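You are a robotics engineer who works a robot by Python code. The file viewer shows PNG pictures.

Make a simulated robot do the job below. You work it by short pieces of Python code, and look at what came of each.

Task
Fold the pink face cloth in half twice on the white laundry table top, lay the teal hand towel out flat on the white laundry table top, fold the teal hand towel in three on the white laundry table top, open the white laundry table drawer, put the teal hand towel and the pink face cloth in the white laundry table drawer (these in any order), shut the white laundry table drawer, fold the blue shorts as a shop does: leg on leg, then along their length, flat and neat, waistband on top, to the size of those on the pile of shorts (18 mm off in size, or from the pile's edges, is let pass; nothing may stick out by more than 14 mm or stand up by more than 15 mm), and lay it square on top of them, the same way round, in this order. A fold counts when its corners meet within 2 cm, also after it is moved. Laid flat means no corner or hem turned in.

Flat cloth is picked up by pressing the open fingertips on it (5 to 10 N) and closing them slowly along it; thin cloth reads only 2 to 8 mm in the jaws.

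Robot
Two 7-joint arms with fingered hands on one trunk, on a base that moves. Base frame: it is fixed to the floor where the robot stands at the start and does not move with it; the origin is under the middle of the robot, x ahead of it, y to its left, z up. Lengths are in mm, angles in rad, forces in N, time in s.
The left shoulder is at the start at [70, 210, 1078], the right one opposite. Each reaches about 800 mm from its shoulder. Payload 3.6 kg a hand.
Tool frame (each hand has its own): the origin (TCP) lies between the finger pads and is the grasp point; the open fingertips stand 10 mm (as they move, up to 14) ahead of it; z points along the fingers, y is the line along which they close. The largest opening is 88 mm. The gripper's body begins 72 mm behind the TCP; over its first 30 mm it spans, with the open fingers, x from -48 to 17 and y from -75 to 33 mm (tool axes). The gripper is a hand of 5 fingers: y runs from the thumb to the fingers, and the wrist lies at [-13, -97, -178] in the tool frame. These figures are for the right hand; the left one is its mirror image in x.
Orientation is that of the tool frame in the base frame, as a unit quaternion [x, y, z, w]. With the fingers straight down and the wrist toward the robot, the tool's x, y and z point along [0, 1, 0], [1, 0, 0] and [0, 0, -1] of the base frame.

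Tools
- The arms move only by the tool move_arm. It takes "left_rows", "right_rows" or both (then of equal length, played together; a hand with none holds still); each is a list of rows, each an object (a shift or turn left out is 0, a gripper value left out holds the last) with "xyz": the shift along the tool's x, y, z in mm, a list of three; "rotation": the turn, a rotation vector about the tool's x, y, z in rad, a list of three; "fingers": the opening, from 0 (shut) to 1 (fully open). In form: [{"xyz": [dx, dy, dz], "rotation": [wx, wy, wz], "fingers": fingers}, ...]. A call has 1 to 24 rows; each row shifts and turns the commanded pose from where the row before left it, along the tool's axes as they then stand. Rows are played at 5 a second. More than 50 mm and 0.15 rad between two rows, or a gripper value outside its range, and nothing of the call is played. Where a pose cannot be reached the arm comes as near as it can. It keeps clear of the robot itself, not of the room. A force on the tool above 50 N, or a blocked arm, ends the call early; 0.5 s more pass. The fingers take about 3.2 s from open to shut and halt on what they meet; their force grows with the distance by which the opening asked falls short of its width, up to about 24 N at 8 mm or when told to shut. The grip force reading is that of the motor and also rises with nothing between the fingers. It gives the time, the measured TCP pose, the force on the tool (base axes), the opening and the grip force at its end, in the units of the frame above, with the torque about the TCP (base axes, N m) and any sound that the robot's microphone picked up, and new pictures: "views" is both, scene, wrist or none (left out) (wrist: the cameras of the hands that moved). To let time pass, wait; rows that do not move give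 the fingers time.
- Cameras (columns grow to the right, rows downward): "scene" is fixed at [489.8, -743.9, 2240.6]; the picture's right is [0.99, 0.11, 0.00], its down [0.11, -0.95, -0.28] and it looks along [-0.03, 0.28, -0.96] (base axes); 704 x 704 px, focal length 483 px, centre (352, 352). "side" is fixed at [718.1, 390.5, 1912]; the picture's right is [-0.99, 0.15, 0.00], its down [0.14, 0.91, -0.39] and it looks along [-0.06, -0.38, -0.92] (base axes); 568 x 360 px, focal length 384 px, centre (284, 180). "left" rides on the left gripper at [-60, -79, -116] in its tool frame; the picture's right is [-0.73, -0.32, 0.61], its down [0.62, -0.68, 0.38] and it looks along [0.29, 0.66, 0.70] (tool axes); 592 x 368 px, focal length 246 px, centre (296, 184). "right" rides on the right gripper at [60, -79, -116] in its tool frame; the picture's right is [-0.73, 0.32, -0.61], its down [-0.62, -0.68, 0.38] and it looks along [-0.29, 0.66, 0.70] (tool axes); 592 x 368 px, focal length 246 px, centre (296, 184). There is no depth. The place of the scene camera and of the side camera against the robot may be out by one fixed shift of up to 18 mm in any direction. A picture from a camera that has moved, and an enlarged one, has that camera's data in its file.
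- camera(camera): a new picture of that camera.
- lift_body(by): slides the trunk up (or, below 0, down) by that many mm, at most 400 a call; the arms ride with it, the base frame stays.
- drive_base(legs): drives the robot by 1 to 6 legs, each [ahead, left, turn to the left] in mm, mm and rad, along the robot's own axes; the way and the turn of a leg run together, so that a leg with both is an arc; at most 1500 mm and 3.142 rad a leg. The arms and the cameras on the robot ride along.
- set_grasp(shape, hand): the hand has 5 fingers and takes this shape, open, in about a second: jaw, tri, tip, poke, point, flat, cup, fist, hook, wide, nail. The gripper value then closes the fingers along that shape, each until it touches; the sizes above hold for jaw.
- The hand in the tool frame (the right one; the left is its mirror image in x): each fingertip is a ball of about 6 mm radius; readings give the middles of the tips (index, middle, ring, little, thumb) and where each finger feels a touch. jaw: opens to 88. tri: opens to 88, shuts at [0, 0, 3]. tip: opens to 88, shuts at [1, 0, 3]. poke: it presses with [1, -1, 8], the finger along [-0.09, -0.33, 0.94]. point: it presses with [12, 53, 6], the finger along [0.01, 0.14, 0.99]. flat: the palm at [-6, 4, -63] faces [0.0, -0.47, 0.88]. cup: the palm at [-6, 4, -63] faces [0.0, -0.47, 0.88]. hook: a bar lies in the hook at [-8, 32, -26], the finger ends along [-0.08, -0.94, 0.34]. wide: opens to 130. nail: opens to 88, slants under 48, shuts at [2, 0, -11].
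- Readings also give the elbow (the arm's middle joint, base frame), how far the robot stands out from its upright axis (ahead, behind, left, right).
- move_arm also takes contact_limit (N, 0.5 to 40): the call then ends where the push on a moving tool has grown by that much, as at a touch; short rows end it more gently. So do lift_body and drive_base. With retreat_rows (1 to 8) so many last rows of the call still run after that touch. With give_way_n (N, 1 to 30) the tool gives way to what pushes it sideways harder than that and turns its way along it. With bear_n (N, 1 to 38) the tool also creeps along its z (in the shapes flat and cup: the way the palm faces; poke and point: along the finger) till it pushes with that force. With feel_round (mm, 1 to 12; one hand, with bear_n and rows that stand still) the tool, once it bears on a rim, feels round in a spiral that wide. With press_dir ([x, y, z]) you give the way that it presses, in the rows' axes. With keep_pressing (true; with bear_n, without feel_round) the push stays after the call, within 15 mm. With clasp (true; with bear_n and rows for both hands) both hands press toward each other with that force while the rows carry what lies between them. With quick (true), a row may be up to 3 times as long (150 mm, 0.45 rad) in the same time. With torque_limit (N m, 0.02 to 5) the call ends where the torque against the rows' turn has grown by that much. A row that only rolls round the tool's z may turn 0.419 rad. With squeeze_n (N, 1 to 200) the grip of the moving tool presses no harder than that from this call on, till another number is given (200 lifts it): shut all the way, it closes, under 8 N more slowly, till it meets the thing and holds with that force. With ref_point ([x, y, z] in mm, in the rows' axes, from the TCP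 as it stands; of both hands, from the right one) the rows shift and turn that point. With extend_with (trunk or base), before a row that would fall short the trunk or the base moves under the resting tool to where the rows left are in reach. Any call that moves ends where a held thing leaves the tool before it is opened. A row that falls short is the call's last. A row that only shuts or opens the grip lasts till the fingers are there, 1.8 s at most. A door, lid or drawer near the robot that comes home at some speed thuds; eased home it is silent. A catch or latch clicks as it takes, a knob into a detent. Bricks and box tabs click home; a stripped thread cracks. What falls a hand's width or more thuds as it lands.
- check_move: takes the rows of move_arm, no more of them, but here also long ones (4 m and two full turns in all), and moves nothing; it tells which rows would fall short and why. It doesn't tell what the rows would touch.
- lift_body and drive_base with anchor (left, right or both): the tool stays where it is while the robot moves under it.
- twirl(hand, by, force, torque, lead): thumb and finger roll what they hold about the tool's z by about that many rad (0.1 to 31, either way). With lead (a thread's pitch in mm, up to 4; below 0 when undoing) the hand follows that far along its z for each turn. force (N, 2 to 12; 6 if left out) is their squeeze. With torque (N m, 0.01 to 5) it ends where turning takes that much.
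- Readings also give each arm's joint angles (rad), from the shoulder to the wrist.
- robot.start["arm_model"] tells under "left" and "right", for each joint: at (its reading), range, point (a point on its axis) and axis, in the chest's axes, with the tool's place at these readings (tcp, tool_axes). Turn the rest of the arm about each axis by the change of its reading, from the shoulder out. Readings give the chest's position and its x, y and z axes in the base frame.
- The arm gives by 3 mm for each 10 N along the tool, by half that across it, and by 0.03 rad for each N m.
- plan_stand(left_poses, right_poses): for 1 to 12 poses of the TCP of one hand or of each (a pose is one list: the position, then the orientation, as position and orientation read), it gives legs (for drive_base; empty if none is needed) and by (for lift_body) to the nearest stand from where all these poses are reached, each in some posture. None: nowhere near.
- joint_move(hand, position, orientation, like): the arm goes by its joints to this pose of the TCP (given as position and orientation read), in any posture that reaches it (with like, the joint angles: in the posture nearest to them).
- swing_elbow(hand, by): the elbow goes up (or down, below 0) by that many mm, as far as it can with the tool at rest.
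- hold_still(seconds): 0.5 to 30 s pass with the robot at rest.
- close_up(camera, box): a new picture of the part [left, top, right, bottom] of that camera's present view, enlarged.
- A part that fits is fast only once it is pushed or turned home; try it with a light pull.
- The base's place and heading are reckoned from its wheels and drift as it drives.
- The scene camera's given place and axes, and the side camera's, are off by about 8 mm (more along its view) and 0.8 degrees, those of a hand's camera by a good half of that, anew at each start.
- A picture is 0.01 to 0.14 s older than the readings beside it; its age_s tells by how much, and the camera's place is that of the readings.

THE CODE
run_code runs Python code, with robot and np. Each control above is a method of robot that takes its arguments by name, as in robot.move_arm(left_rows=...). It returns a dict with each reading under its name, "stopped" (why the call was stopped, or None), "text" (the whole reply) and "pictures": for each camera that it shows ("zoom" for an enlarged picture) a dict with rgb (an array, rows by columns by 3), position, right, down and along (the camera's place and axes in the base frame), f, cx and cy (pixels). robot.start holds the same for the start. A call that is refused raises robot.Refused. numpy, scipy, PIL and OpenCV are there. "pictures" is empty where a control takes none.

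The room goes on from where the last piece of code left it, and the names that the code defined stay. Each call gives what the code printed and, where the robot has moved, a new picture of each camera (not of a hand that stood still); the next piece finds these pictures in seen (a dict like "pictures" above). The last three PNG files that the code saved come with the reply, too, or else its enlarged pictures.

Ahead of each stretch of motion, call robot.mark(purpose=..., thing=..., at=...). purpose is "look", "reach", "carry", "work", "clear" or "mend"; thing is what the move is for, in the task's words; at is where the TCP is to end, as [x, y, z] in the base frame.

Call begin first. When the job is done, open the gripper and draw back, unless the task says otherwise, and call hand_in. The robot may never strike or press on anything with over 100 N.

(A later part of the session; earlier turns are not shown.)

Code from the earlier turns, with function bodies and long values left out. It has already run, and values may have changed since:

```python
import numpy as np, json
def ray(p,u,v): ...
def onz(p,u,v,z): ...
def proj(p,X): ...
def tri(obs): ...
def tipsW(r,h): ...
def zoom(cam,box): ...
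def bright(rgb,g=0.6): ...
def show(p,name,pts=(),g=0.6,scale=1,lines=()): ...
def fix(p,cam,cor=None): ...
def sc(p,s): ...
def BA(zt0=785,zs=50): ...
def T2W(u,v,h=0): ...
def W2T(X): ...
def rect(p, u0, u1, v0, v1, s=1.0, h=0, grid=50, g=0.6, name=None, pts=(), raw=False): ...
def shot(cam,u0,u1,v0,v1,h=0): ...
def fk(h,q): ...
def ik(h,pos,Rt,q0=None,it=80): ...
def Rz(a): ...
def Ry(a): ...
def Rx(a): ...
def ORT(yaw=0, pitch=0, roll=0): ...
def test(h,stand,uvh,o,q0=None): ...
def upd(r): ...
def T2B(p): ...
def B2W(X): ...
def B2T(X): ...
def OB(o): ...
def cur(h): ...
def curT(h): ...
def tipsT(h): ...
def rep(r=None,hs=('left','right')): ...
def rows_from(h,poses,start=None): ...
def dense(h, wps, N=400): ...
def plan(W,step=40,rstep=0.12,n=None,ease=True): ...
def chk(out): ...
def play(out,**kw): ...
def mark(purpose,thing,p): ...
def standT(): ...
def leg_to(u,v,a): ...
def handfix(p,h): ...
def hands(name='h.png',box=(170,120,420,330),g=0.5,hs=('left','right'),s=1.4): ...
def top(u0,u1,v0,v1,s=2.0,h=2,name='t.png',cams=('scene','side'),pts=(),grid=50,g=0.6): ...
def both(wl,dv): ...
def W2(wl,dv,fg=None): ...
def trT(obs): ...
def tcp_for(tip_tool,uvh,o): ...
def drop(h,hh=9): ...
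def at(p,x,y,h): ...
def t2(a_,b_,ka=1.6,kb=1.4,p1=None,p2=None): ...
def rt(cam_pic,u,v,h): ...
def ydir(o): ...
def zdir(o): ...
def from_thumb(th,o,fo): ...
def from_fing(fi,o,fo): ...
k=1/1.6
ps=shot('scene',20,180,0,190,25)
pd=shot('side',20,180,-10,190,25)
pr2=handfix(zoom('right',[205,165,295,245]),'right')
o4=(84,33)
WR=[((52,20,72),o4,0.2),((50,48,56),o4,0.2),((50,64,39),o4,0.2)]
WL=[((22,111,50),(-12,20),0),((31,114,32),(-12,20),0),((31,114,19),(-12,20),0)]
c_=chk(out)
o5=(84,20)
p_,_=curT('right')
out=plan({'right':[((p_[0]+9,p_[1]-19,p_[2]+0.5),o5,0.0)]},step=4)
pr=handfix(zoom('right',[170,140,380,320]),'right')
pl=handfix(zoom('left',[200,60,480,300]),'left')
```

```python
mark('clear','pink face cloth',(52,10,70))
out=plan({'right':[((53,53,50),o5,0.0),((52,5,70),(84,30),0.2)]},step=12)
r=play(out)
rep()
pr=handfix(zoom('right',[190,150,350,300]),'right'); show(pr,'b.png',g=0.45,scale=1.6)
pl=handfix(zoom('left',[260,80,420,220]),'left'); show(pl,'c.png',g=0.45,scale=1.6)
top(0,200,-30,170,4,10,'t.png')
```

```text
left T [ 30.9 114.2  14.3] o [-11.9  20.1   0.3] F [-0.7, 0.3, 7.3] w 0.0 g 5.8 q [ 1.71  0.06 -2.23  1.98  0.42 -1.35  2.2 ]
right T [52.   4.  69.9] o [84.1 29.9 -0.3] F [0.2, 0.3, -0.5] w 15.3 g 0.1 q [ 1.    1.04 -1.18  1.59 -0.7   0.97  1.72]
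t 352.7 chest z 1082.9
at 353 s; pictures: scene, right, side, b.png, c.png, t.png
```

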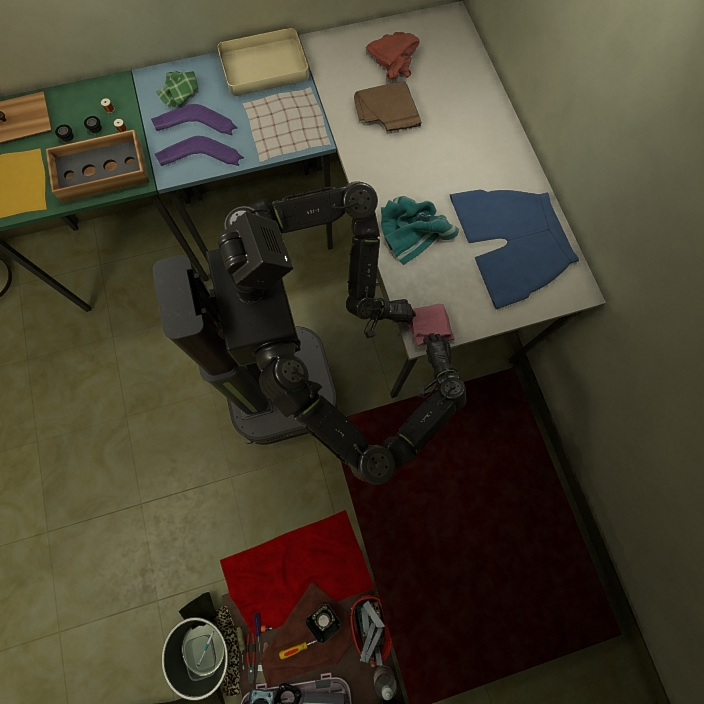

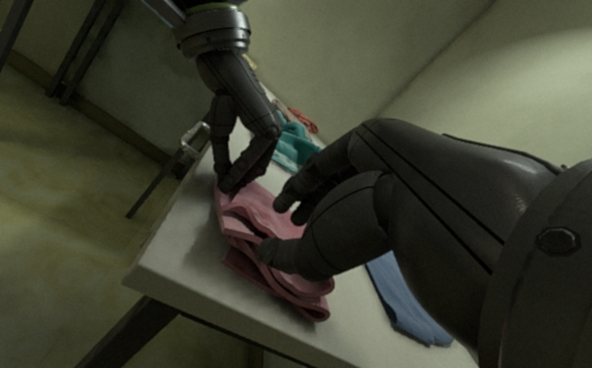

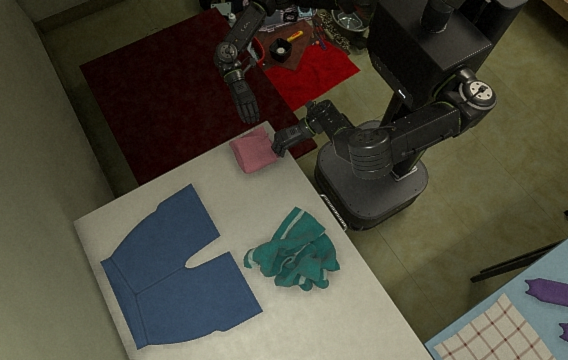

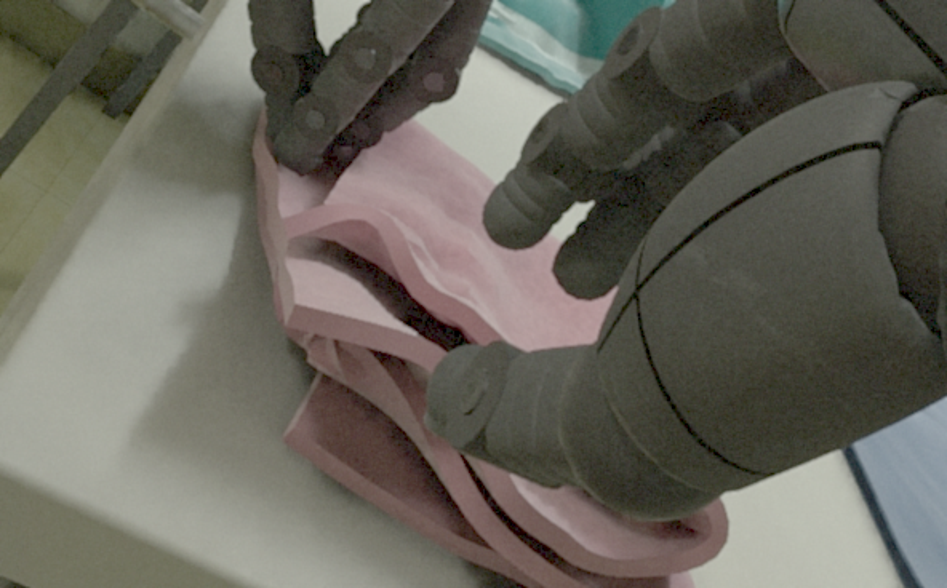

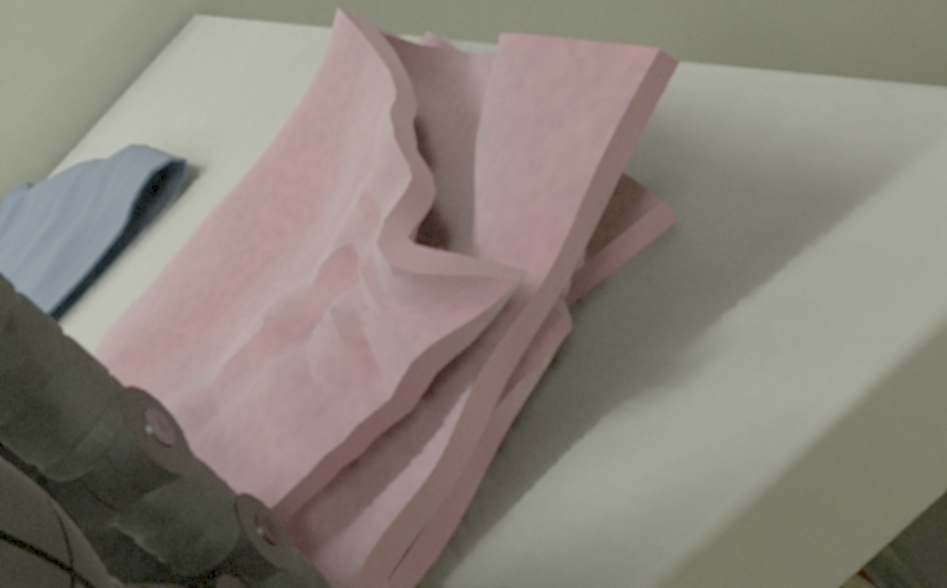

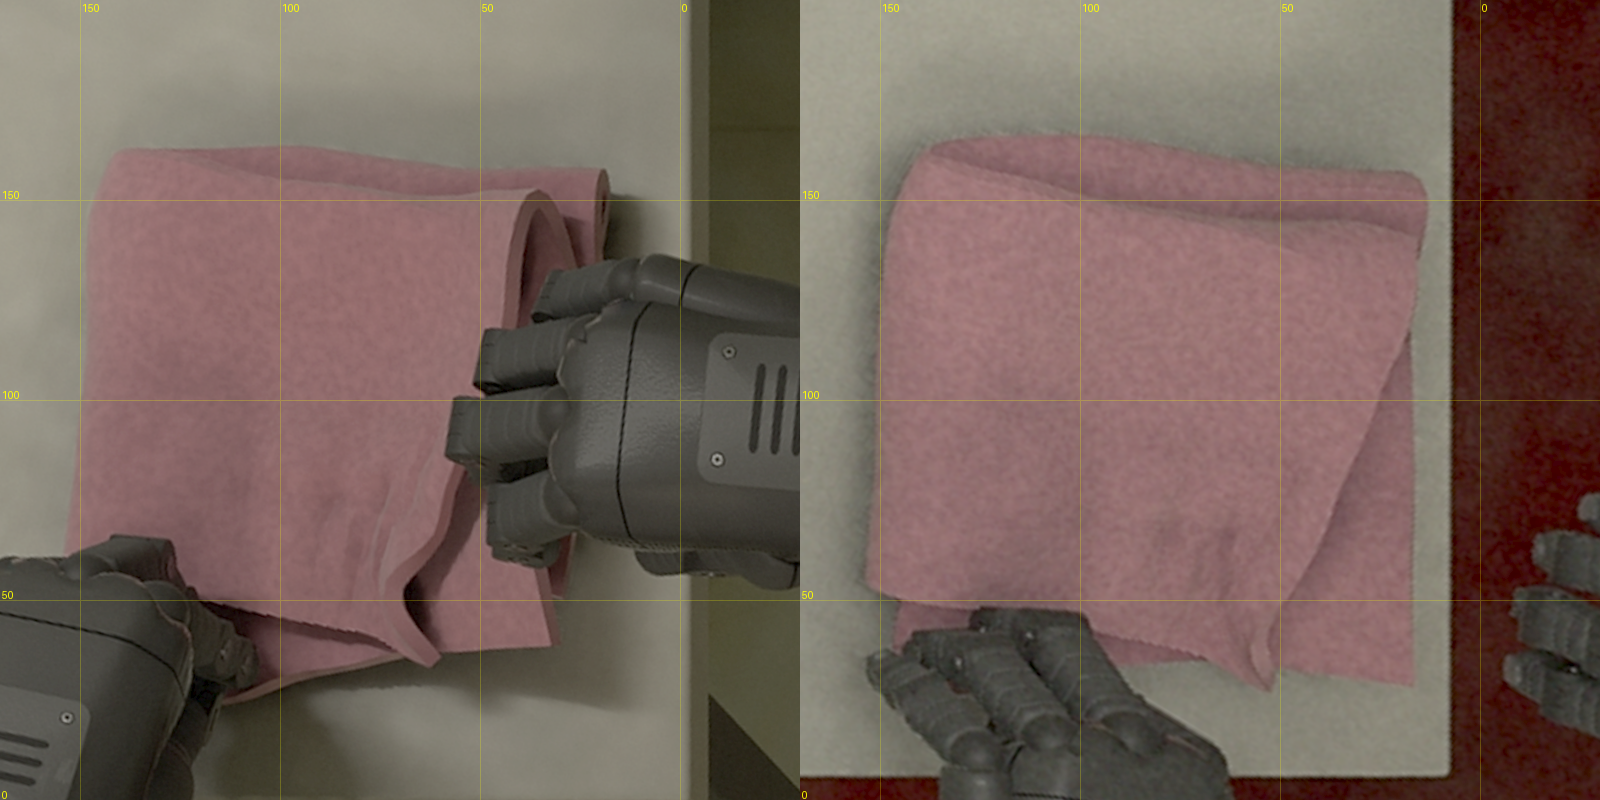

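```python
for nm,a_,b_ in [('TL',(290,318),(672,58)),('BL',(290,238),(526,272)),('BR',(285,440),(677,222)),('arch',(375,215),(395,245))]:
    print(nm,trT([(pr,a_[0]*k,a_[1]*k),(pl,b_[0]*k,b_[1]*k)]))
mark('mend','pink face cloth',(52,77,34))
o4=(80,33)
WR=[(from_thumb((48,30,52),o4,0.3),o4,0.3),(from_thumb((47,46,30),o4,0.3),o4,0.3),(from_thumb((47,50,23),o4,0.3),o4,0.3)]
WL=[((32,117,42),(-12,20),0),((64,122,44),(-12,20),0),((66,122,27),(-12,20),0)]
out=plan({'right':WR,'left':WL},step=12)
c_=chk(out)
if 'every row is in reach' in c_['text']:
    r=play(out)
    r=upd(robot.move_arm(left_rows=[{}]*6,bear_n=14,press_dir=[0,-np.sin(np.radians(20)),np.cos(np.radians(20))]))
    rep(); print(tipsT('right'),tipsT('left'))
    pr=handfix(zoom('right',[190,150,350,310]),'right'); show(pr,'b.png',g=0.45,scale=1.6)
    pl=handfix(zoom('left',[250,90,430,250]),'left'); show(pl,'c.png',g=0.45,scale=1.6)
```

```text
TL (array([34.7, 26.7, 29.6]), [0.7, 0.7])
BL (array([33.3, 56.5, 23.9]), [0.6, 0.6])
BR (array([53.5, 31.8,  0.8]), [0.4, 0.4])
arch (array([45.6, 65. , 34.2]), [0.4, 0.4])
10 rows: every row is in reach
left fingertips at the last pose, as now bent (base frame): [[688.0, -178.0, 801.0], [685.0, -163.0, 801.0], [677.0, -152.0, 803.0], [673.0, -139.0, 813.0], [683.0, -172.0, 802.0]]
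right fingertips at the last pose, as now bent (base frame): [[681.0, -221.0, 820.0], [696.0, -217.0, 821.0], [709.0, -215.0, 824.0], [723.0, -217.0, 833.0], [692.0, -244.0, 804.0]]
left T [ 65.7 122.5  18.9] o [-11.8  20.3  -0.2] F [1.4, 1.0, 11.9] w 0.0 g 6.1 q [ 1.69  0.14 -2.18  1.91  0.39 -1.26  2.1 ]
right T [49.9 65.  35.7] o [80.2 32.9  0. ] F [0.1, 0.1, 0.4] w 25.2 g 0.0 q [ 0.92  0.95 -1.21  1.66 -0.74  0.74  1.74]
t 356.9 chest z 1080.5
[[47.678 83.56  42.265]
 [62.667 80.443 43.239]
 [75.21  76.685 46.392]
 [87.71  71.494 55.058]
 [47.526 49.903 22.136]] [[ 66.751 116.427  16.551]
 [ 71.64  131.031  14.831]
 [ 68.448 145.601  17.763]
 [ 69.354 157.393  28.789]
 [ 67.972 124.348  17.973]]
at 357 s; pictures: scene, right, left, side, b.png, c.png
```

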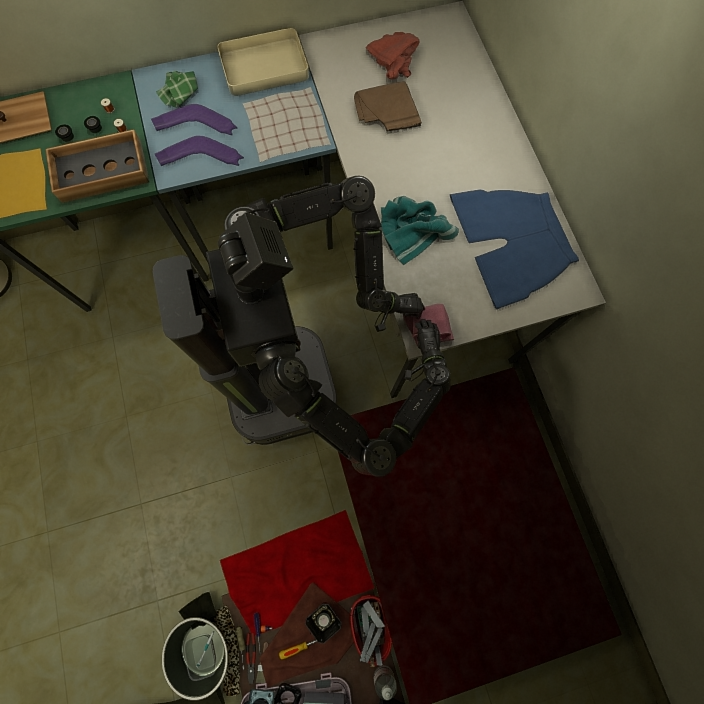

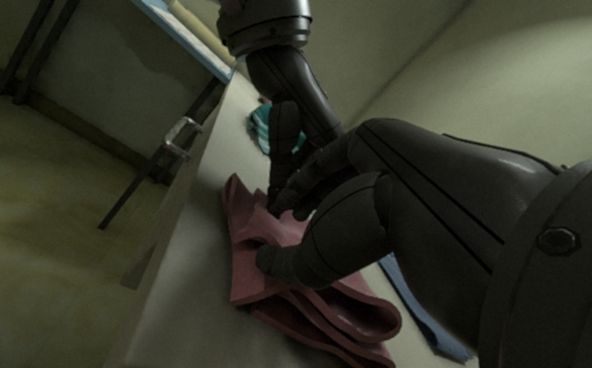

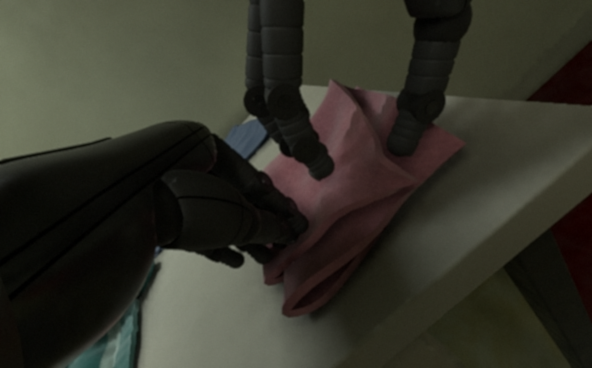

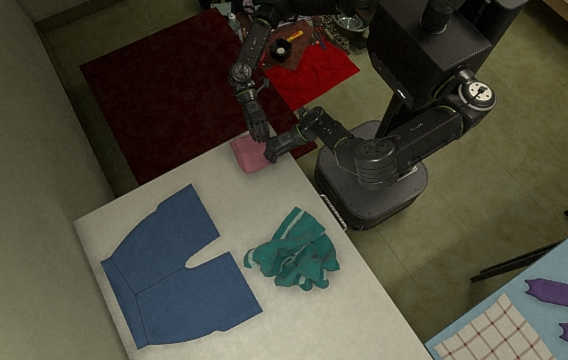

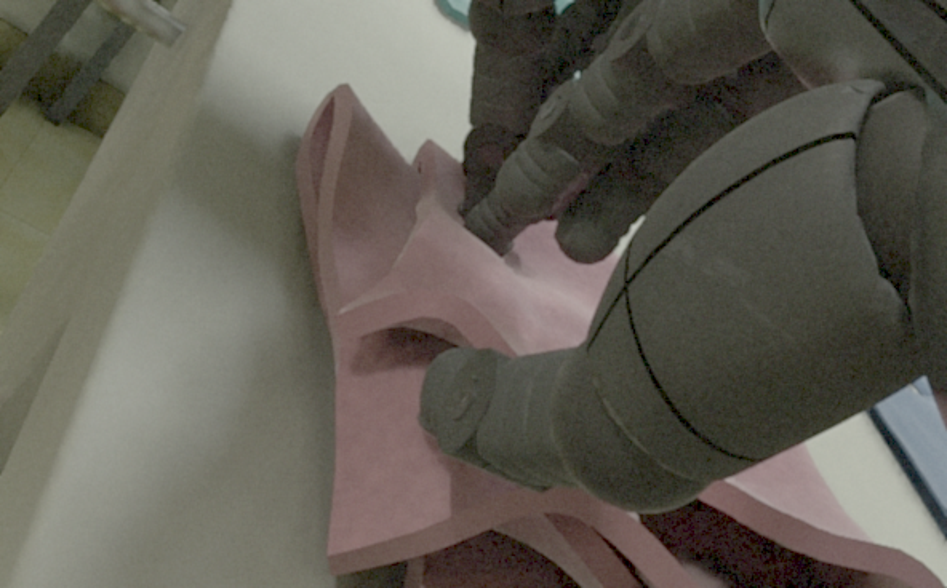

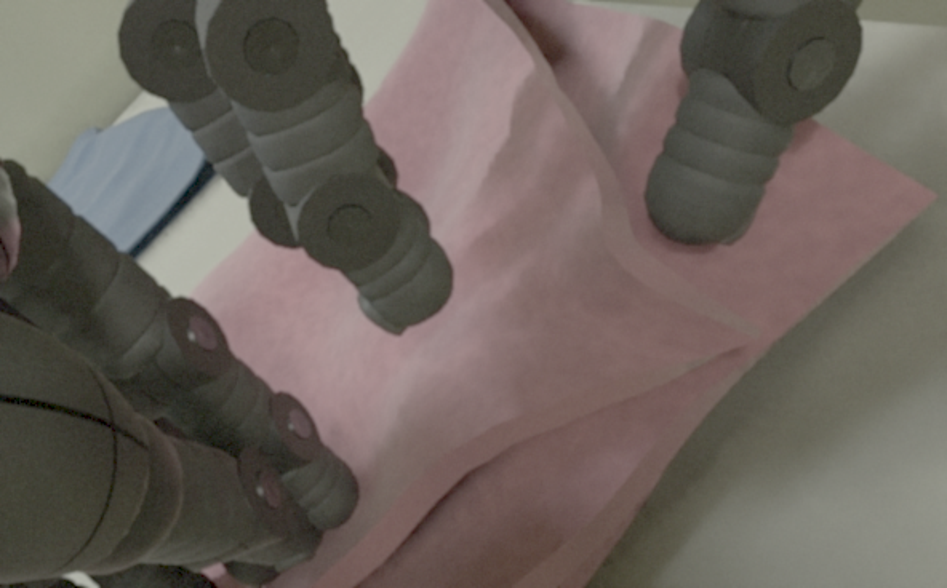

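```python
print(trT([(pr,432*k,308*k),(pl,628*k,258*k)]),trT([(pr,340*k,318*k),(pl,755*k,342*k)]))
W=[(from_thumb((48,51,18.5),o4,0.3),o4,0.3),(from_thumb((49,63,18),o4,0.3),o4,0.3)]
r=play(plan({'right':W},step=4))
rep(hs=('right',)); print(tipsT('right'))
pr=handfix(zoom('right',[190,150,350,310]),'right'); show(pr,'b.png',g=0.45,scale=1.6)
pl=handfix(zoom('left',[270,90,480,250]),'left'); show(pl,'c.png',g=0.45,scale=1.6)
```

```text
(array([41.2, 64.1, 26. ]), [2.3, 2.3]) (array([29.4, 62.3, 16.2]), [0.8, 0.8])
right T [50.9 77.5 30.7] o [80.2 32.9  0. ] F [-0.5, -0.1, 0.0] w 26.4 g 0.1 q [ 0.93  0.92 -1.23  1.66 -0.76  0.72  1.74]
t 358.7 chest z 1080.4
[[48.686 96.042 37.265]
 [63.674 92.926 38.239]
 [76.218 89.167 41.392]
 [88.718 83.977 50.058]
 [48.476 62.045 18.223]]
at 359 s; pictures: scene, right, side, b.png, c.png
```

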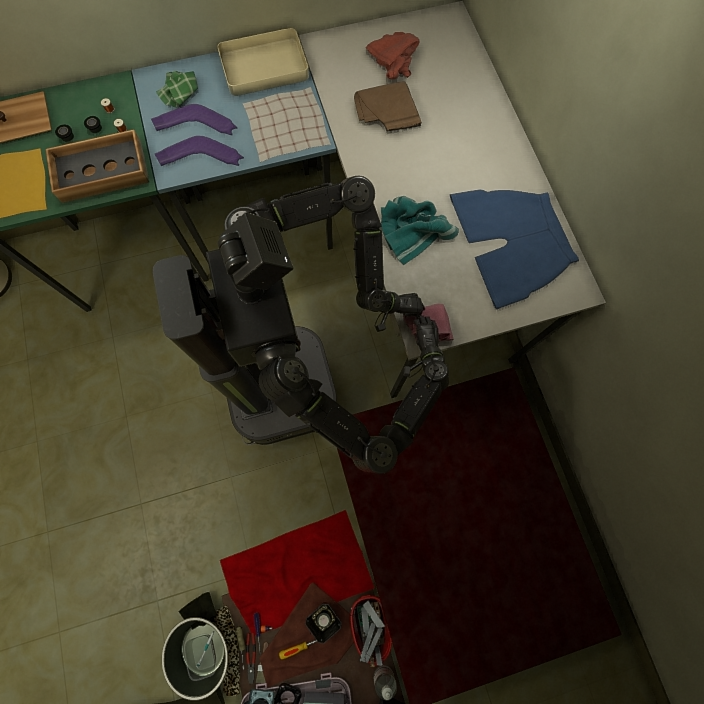

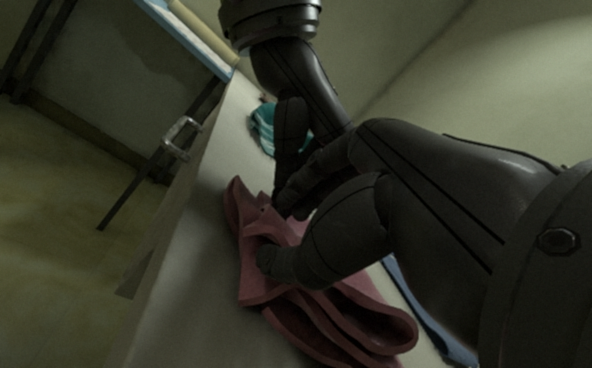

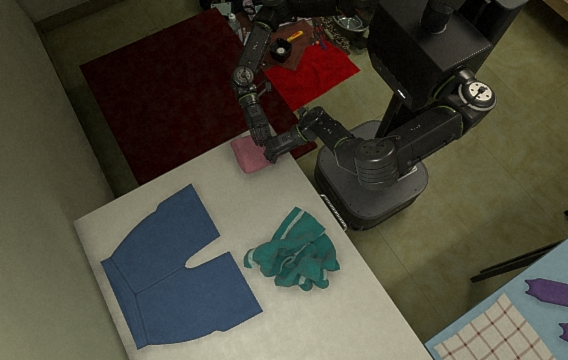

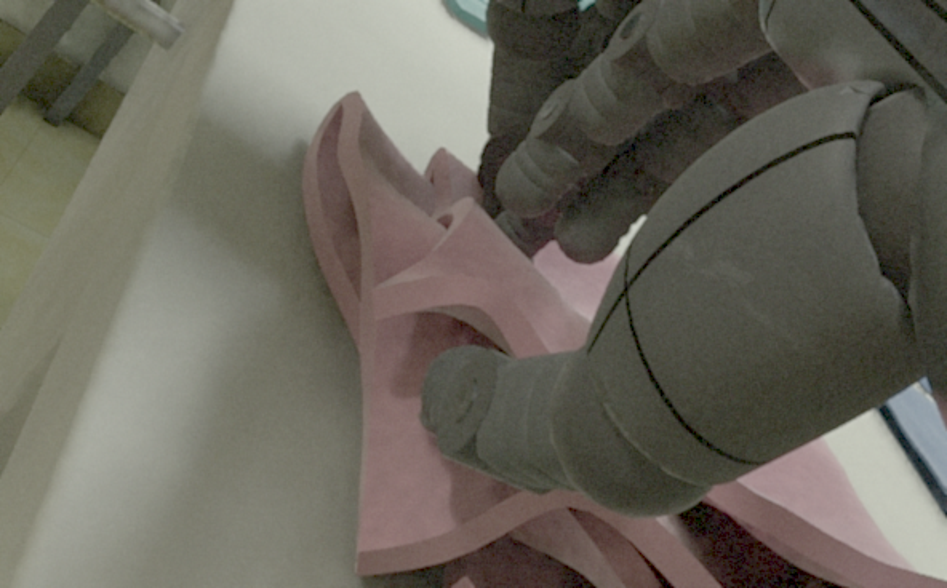

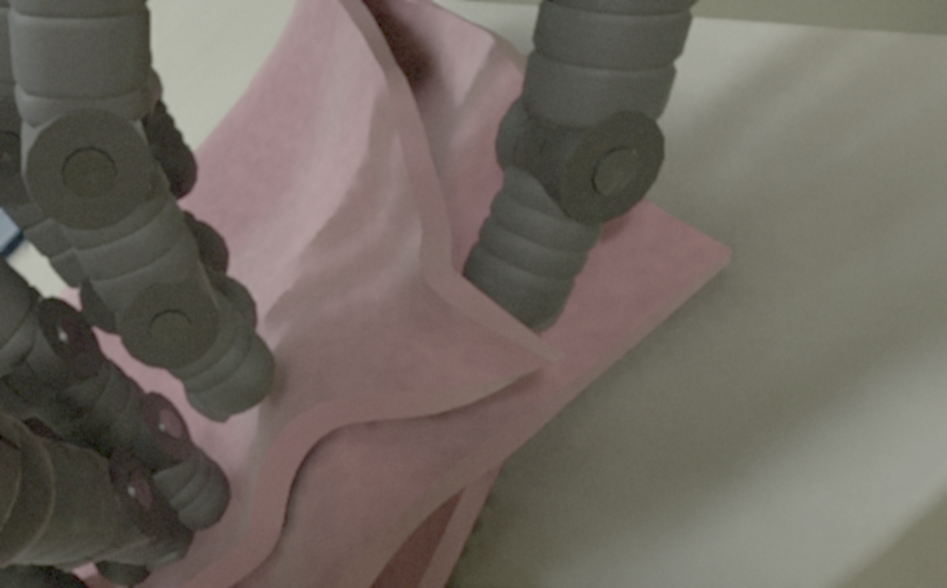

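```python
print(trT([(pr,445*k,294*k),(pl,443*k,278*k)]),trT([(pr,377*k,303*k),(pl,552*k,355*k)]),trT([(pr,358*k,560*k),(pl,730*k,258*k)]))
print(proj(pl,T2W(*tipsT('right')[4]))*1.6 if not isinstance(proj(pl,T2W(*tipsT('right')[4])),tuple) else np.array(proj(pl,T2W(*tipsT('right')[4])))*1.6, np.array(proj(pr,T2W(*tipsT('right')[4])))*1.6)
```

```text
(array([39.3, 70.6, 29. ]), [3.7, 3.7]) (array([30.5, 69.1, 20.7]), [1.2, 1.2]) (array([40.9, 42.6,  3.4]), [1.0, 1.0])
[526.422 278.555] [473.019 399.001]
at 359 s; pictures: none, as the robot has not moved
```

```python
out=plan({'right':[(from_thumb((49,68,20),o4,0.21),o4,0.21)]},n=3,ease=False); r=play(out,squeeze_n=8)
pl=handfix(zoom('left',[270,90,480,250]),'left'); show(pl,'a.png',g=0.45,scale=1.6)
out=plan({'right':[(from_thumb((49,69,27),o4,0.0),o4,0.0)]},n=5,ease=False); out['right_rows']+=[{'fingers':0}]*2; r=play(out,squeeze_n=8)
rep(hs=('right',)); print(tipsT('right'))
pr=handfix(zoom('right',[190,150,350,310]),'right'); show(pr,'b.png',g=0.45,scale=1.6)
pl=handfix(zoom('left',[270,90,480,250]),'left'); show(pl,'c.png',g=0.45,scale=1.6)
```

```text
right T [50.2 73.6 33. ] o [79.6 32.9  0.2] F [0.0, 1.0, -1.1] w 4.2 g 7.6 q [ 0.92  0.93 -1.23  1.66 -0.75  0.72  1.75]
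t 362.3 chest z 1080.4
[[47.142 82.602 34.474]
 [60.971 79.28  34.394]
 [73.968 71.366 33.798]
 [86.246 64.947 43.836]
 [49.134 68.979 29.6  ]]
at 362 s; pictures: scene, right, side, a.png, b.png, c.png
```

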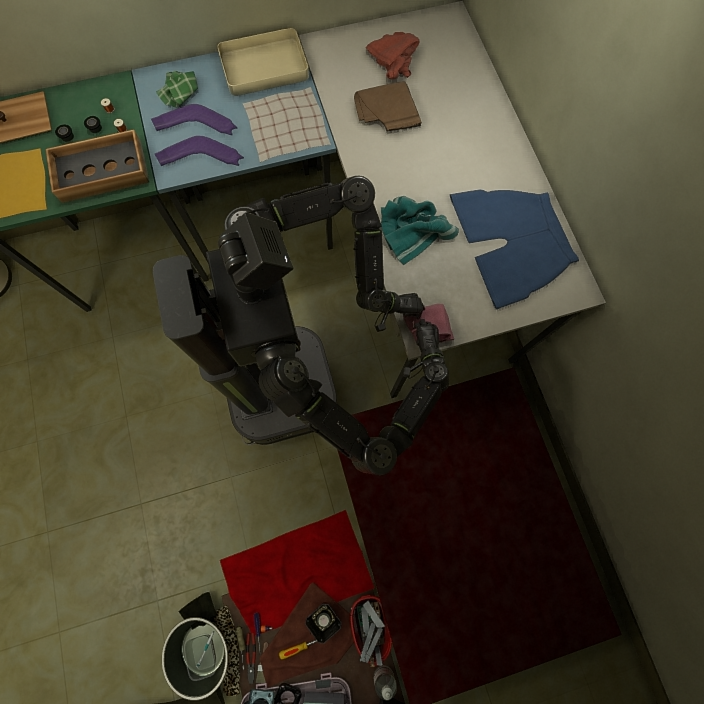

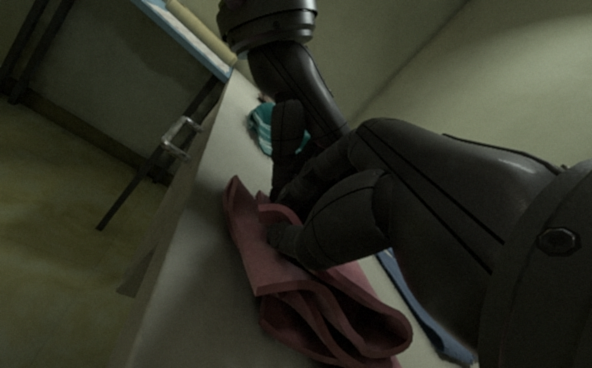

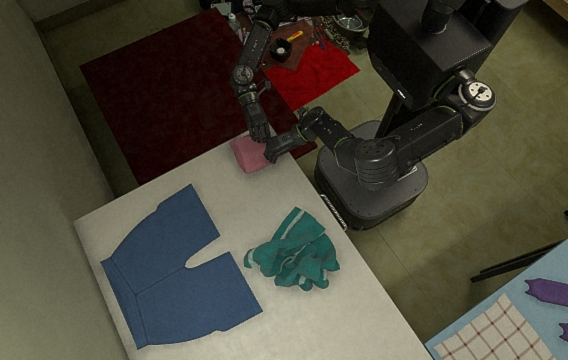

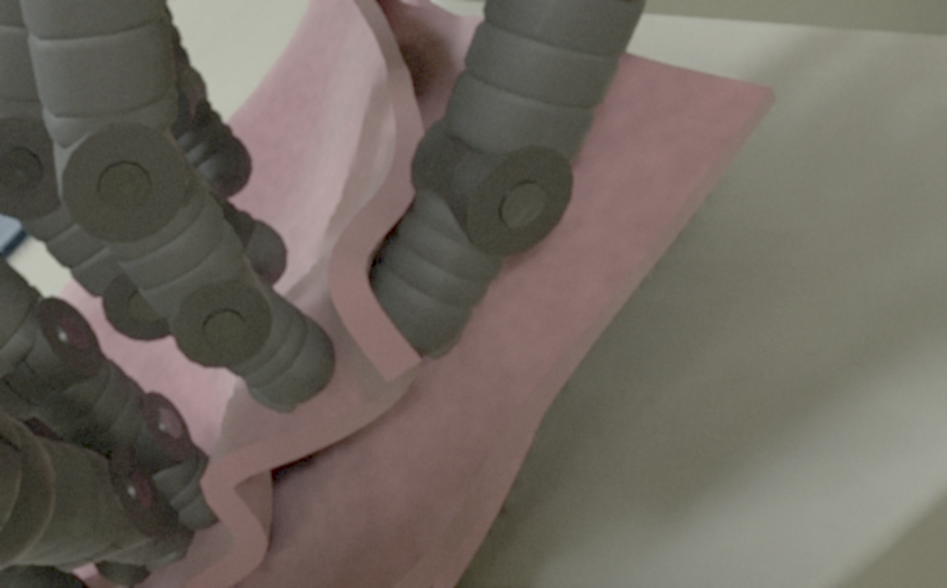

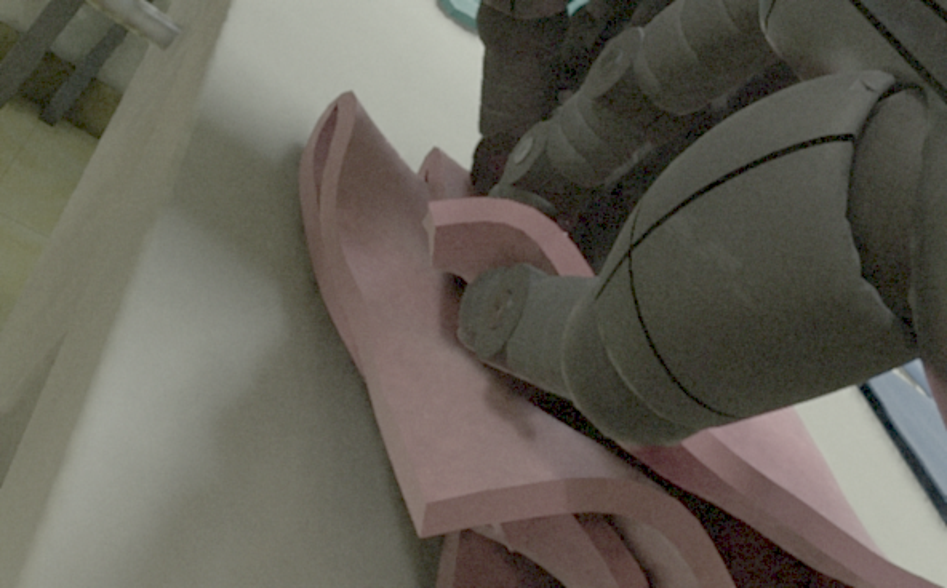

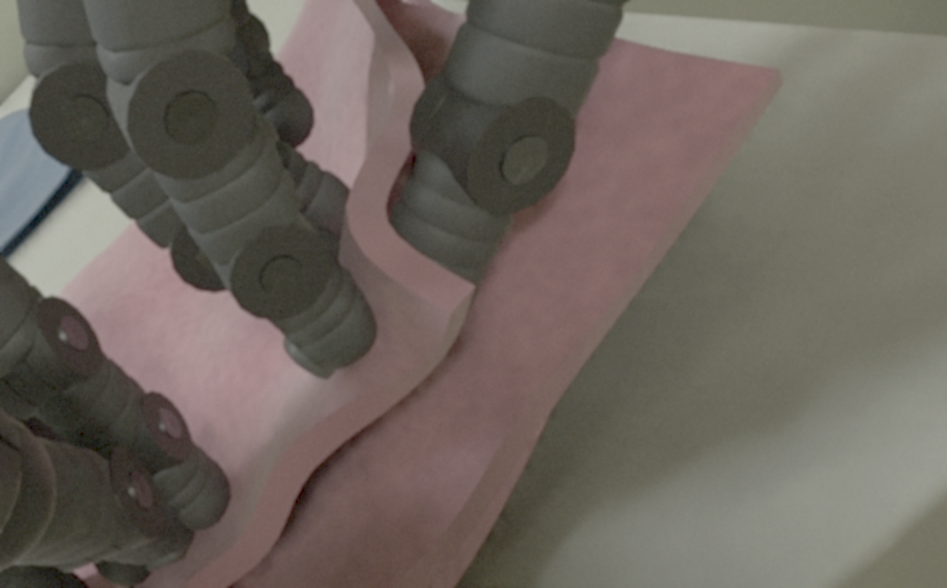

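```python
mark('mend','pink face cloth',(55,42,33))
out=plan({'right':[((55,40,33),o4,0.0)]},step=3,ease=False)
r=play(out,contact_limit=6)
rep(); print(r['stopped']); print(tipsT('right'))
pr=handfix(zoom('right',[190,150,350,310]),'right'); show(pr,'b.png',g=0.45,scale=1.6)
pl=handfix(zoom('left',[270,90,480,250]),'left'); show(pl,'c.png',g=0.45,scale=1.6)
```

```text
left T [ 65.2 121.2  20.3] o [-11.7  20.3  -0.3] F [1.5, 0.0, 6.8] w 0.0 g 6.0 q [ 1.69  0.14 -2.18  1.92  0.39 -1.26  2.09]
right T [53.3 53.7 32.6] o [80.2 32.9 -0.3] F [0.1, 2.2, -0.5] w 3.6 g 8.0 q [ 0.91  0.96 -1.2   1.63 -0.72  0.78  1.7 ]
t 364.8 chest z 1080.3
stopped in row 10 (right hand): the force on the tool changed by as much as was asked; the commanded pose now lies on the row's line, as far along as the tool got
[[49.251 64.067 34.091]
 [63.659 60.541 34.215]
 [75.694 51.53  33.188]
 [89.39  45.309 43.666]
 [52.723 50.706 29.783]]
at 365 s; pictures: scene, right, side, b.png, c.png
```

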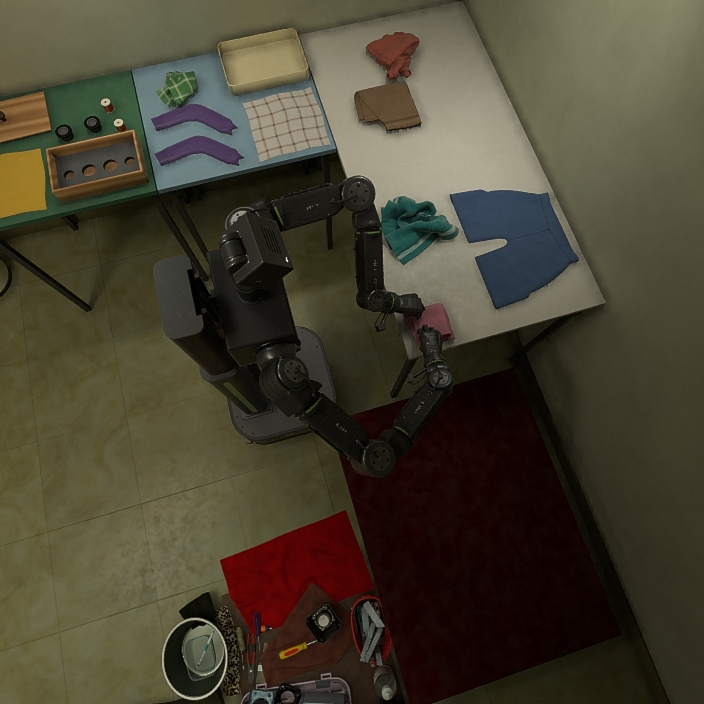

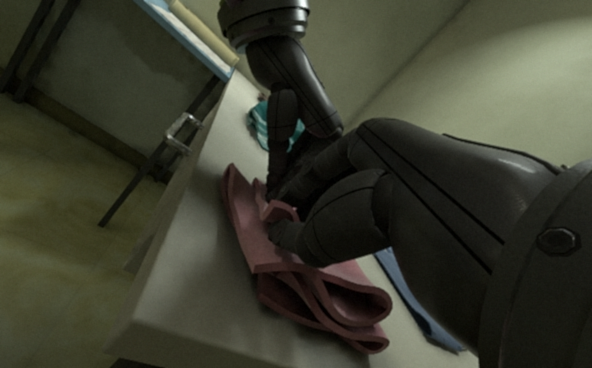

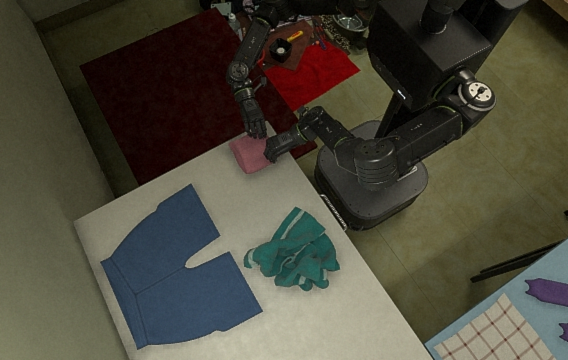

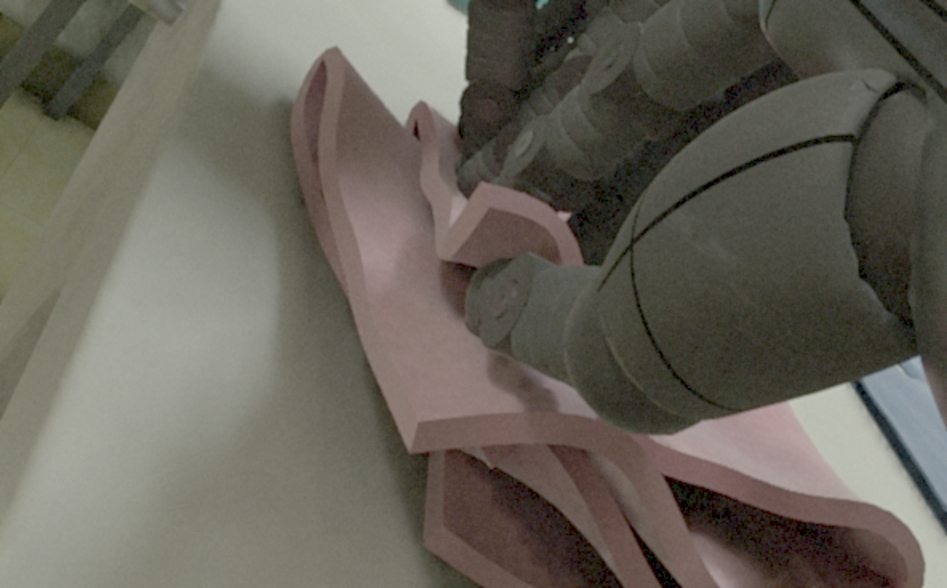

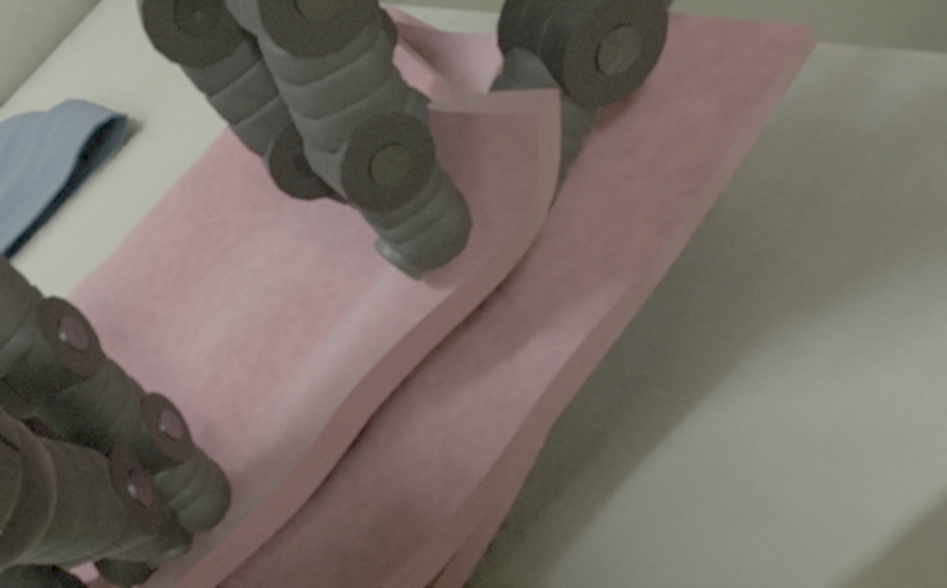

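```python
print(curT('left'),curT('right'))
print(tipsT('left'));print(tipsT('right'))
```

```text
(array([ 65.166, 121.184,  20.3  ]), array([-11.734,  20.274,  -0.323])) (array([53.337, 53.705, 32.6  ]), array([80.245, 32.943, -0.255]))
[[ 66.364 114.688  18.166]
 [ 71.099 129.726  16.203]
 [ 67.917 144.305  19.099]
 [ 68.837 156.126  30.093]
 [ 68.783 123.073  18.679]]
[[49.251 64.067 34.091]
 [63.659 60.541 34.215]
 [75.694 51.53  33.188]
 [89.39  45.309 43.666]
 [52.723 50.706 29.783]]
at 365 s; pictures: none, as the robot has not moved
```

```python
top(-20,220,-30,210,s=3,h=10,name='t.png')
hands('h.png')
show(fix(robot.camera(camera='scene')['pictures']['scene'],'scene'),'s.png',scale=1.3)
```

```text
at 365 s; pictures: t.png, h.png, s.png
```

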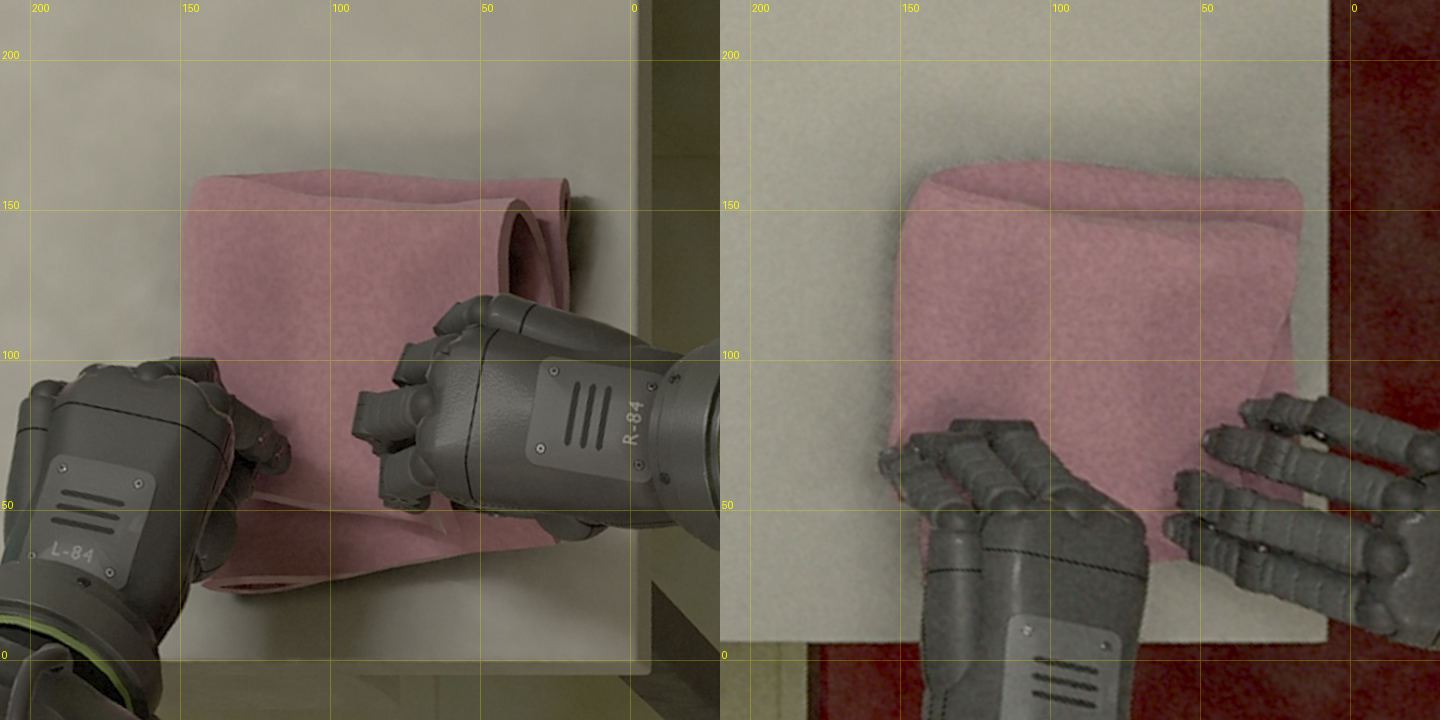

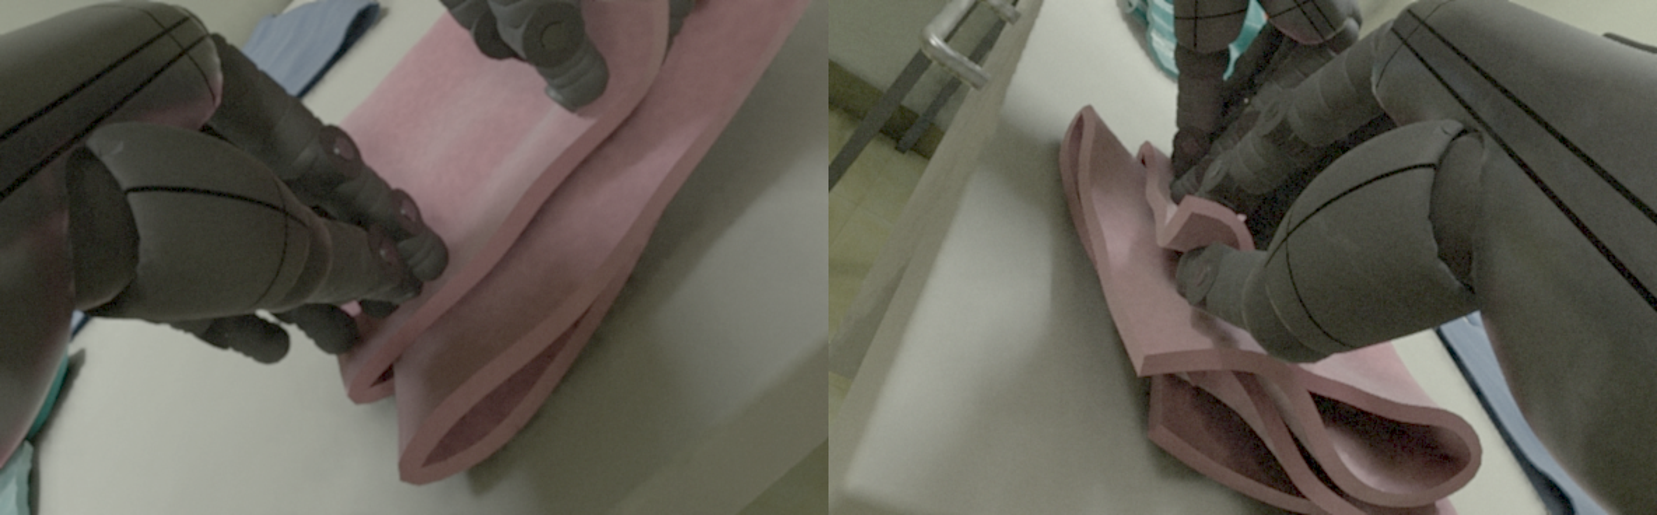

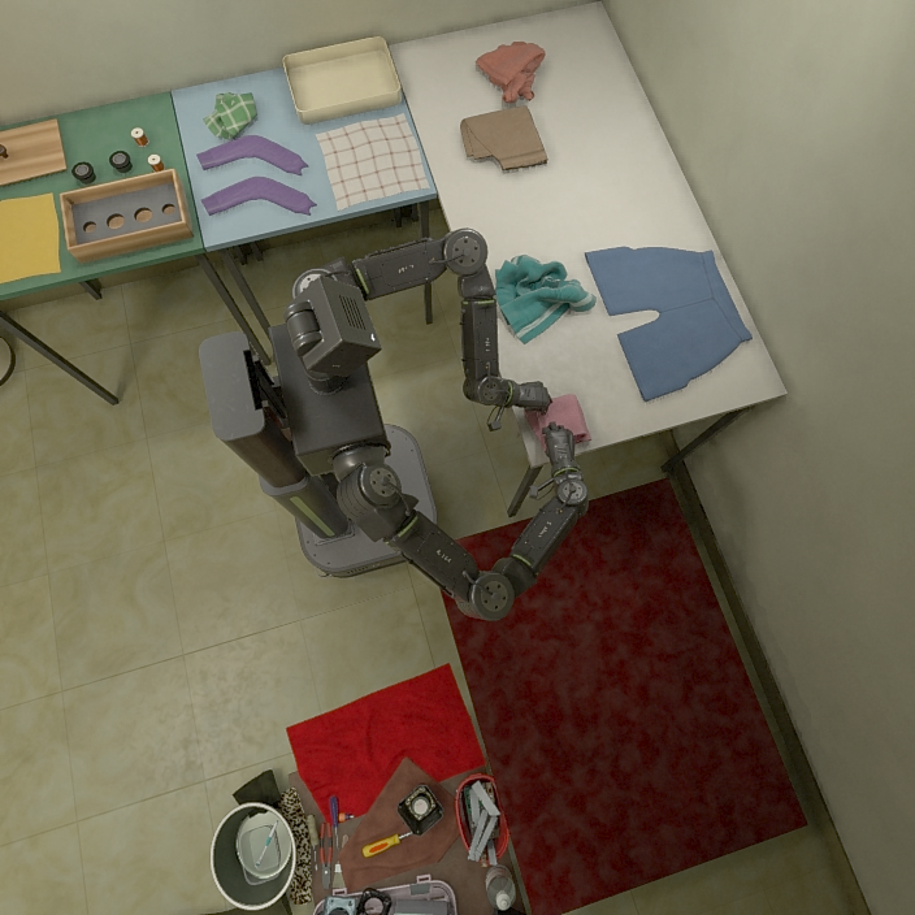

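```python
pr=handfix(zoom('right',(220,150,400,330)),'right');show(pr,'a.png',g=0.5,scale=1.6)
ps=shot('scene',10,110,0,110,15);show(ps,'b.png',scale=1.2)
pl=handfix(zoom('left',(270,100,450,280)),'left');show(pl,'c.png',g=0.5,scale=1.6)
print(pr['rgb'].shape,ps['rgb'].shape,pl['rgb'].shape)
```

```text
(368, 592, 3) (704, 704, 3) (368, 592, 3)
at 365 s; pictures: a.png, b.png, c.png
```

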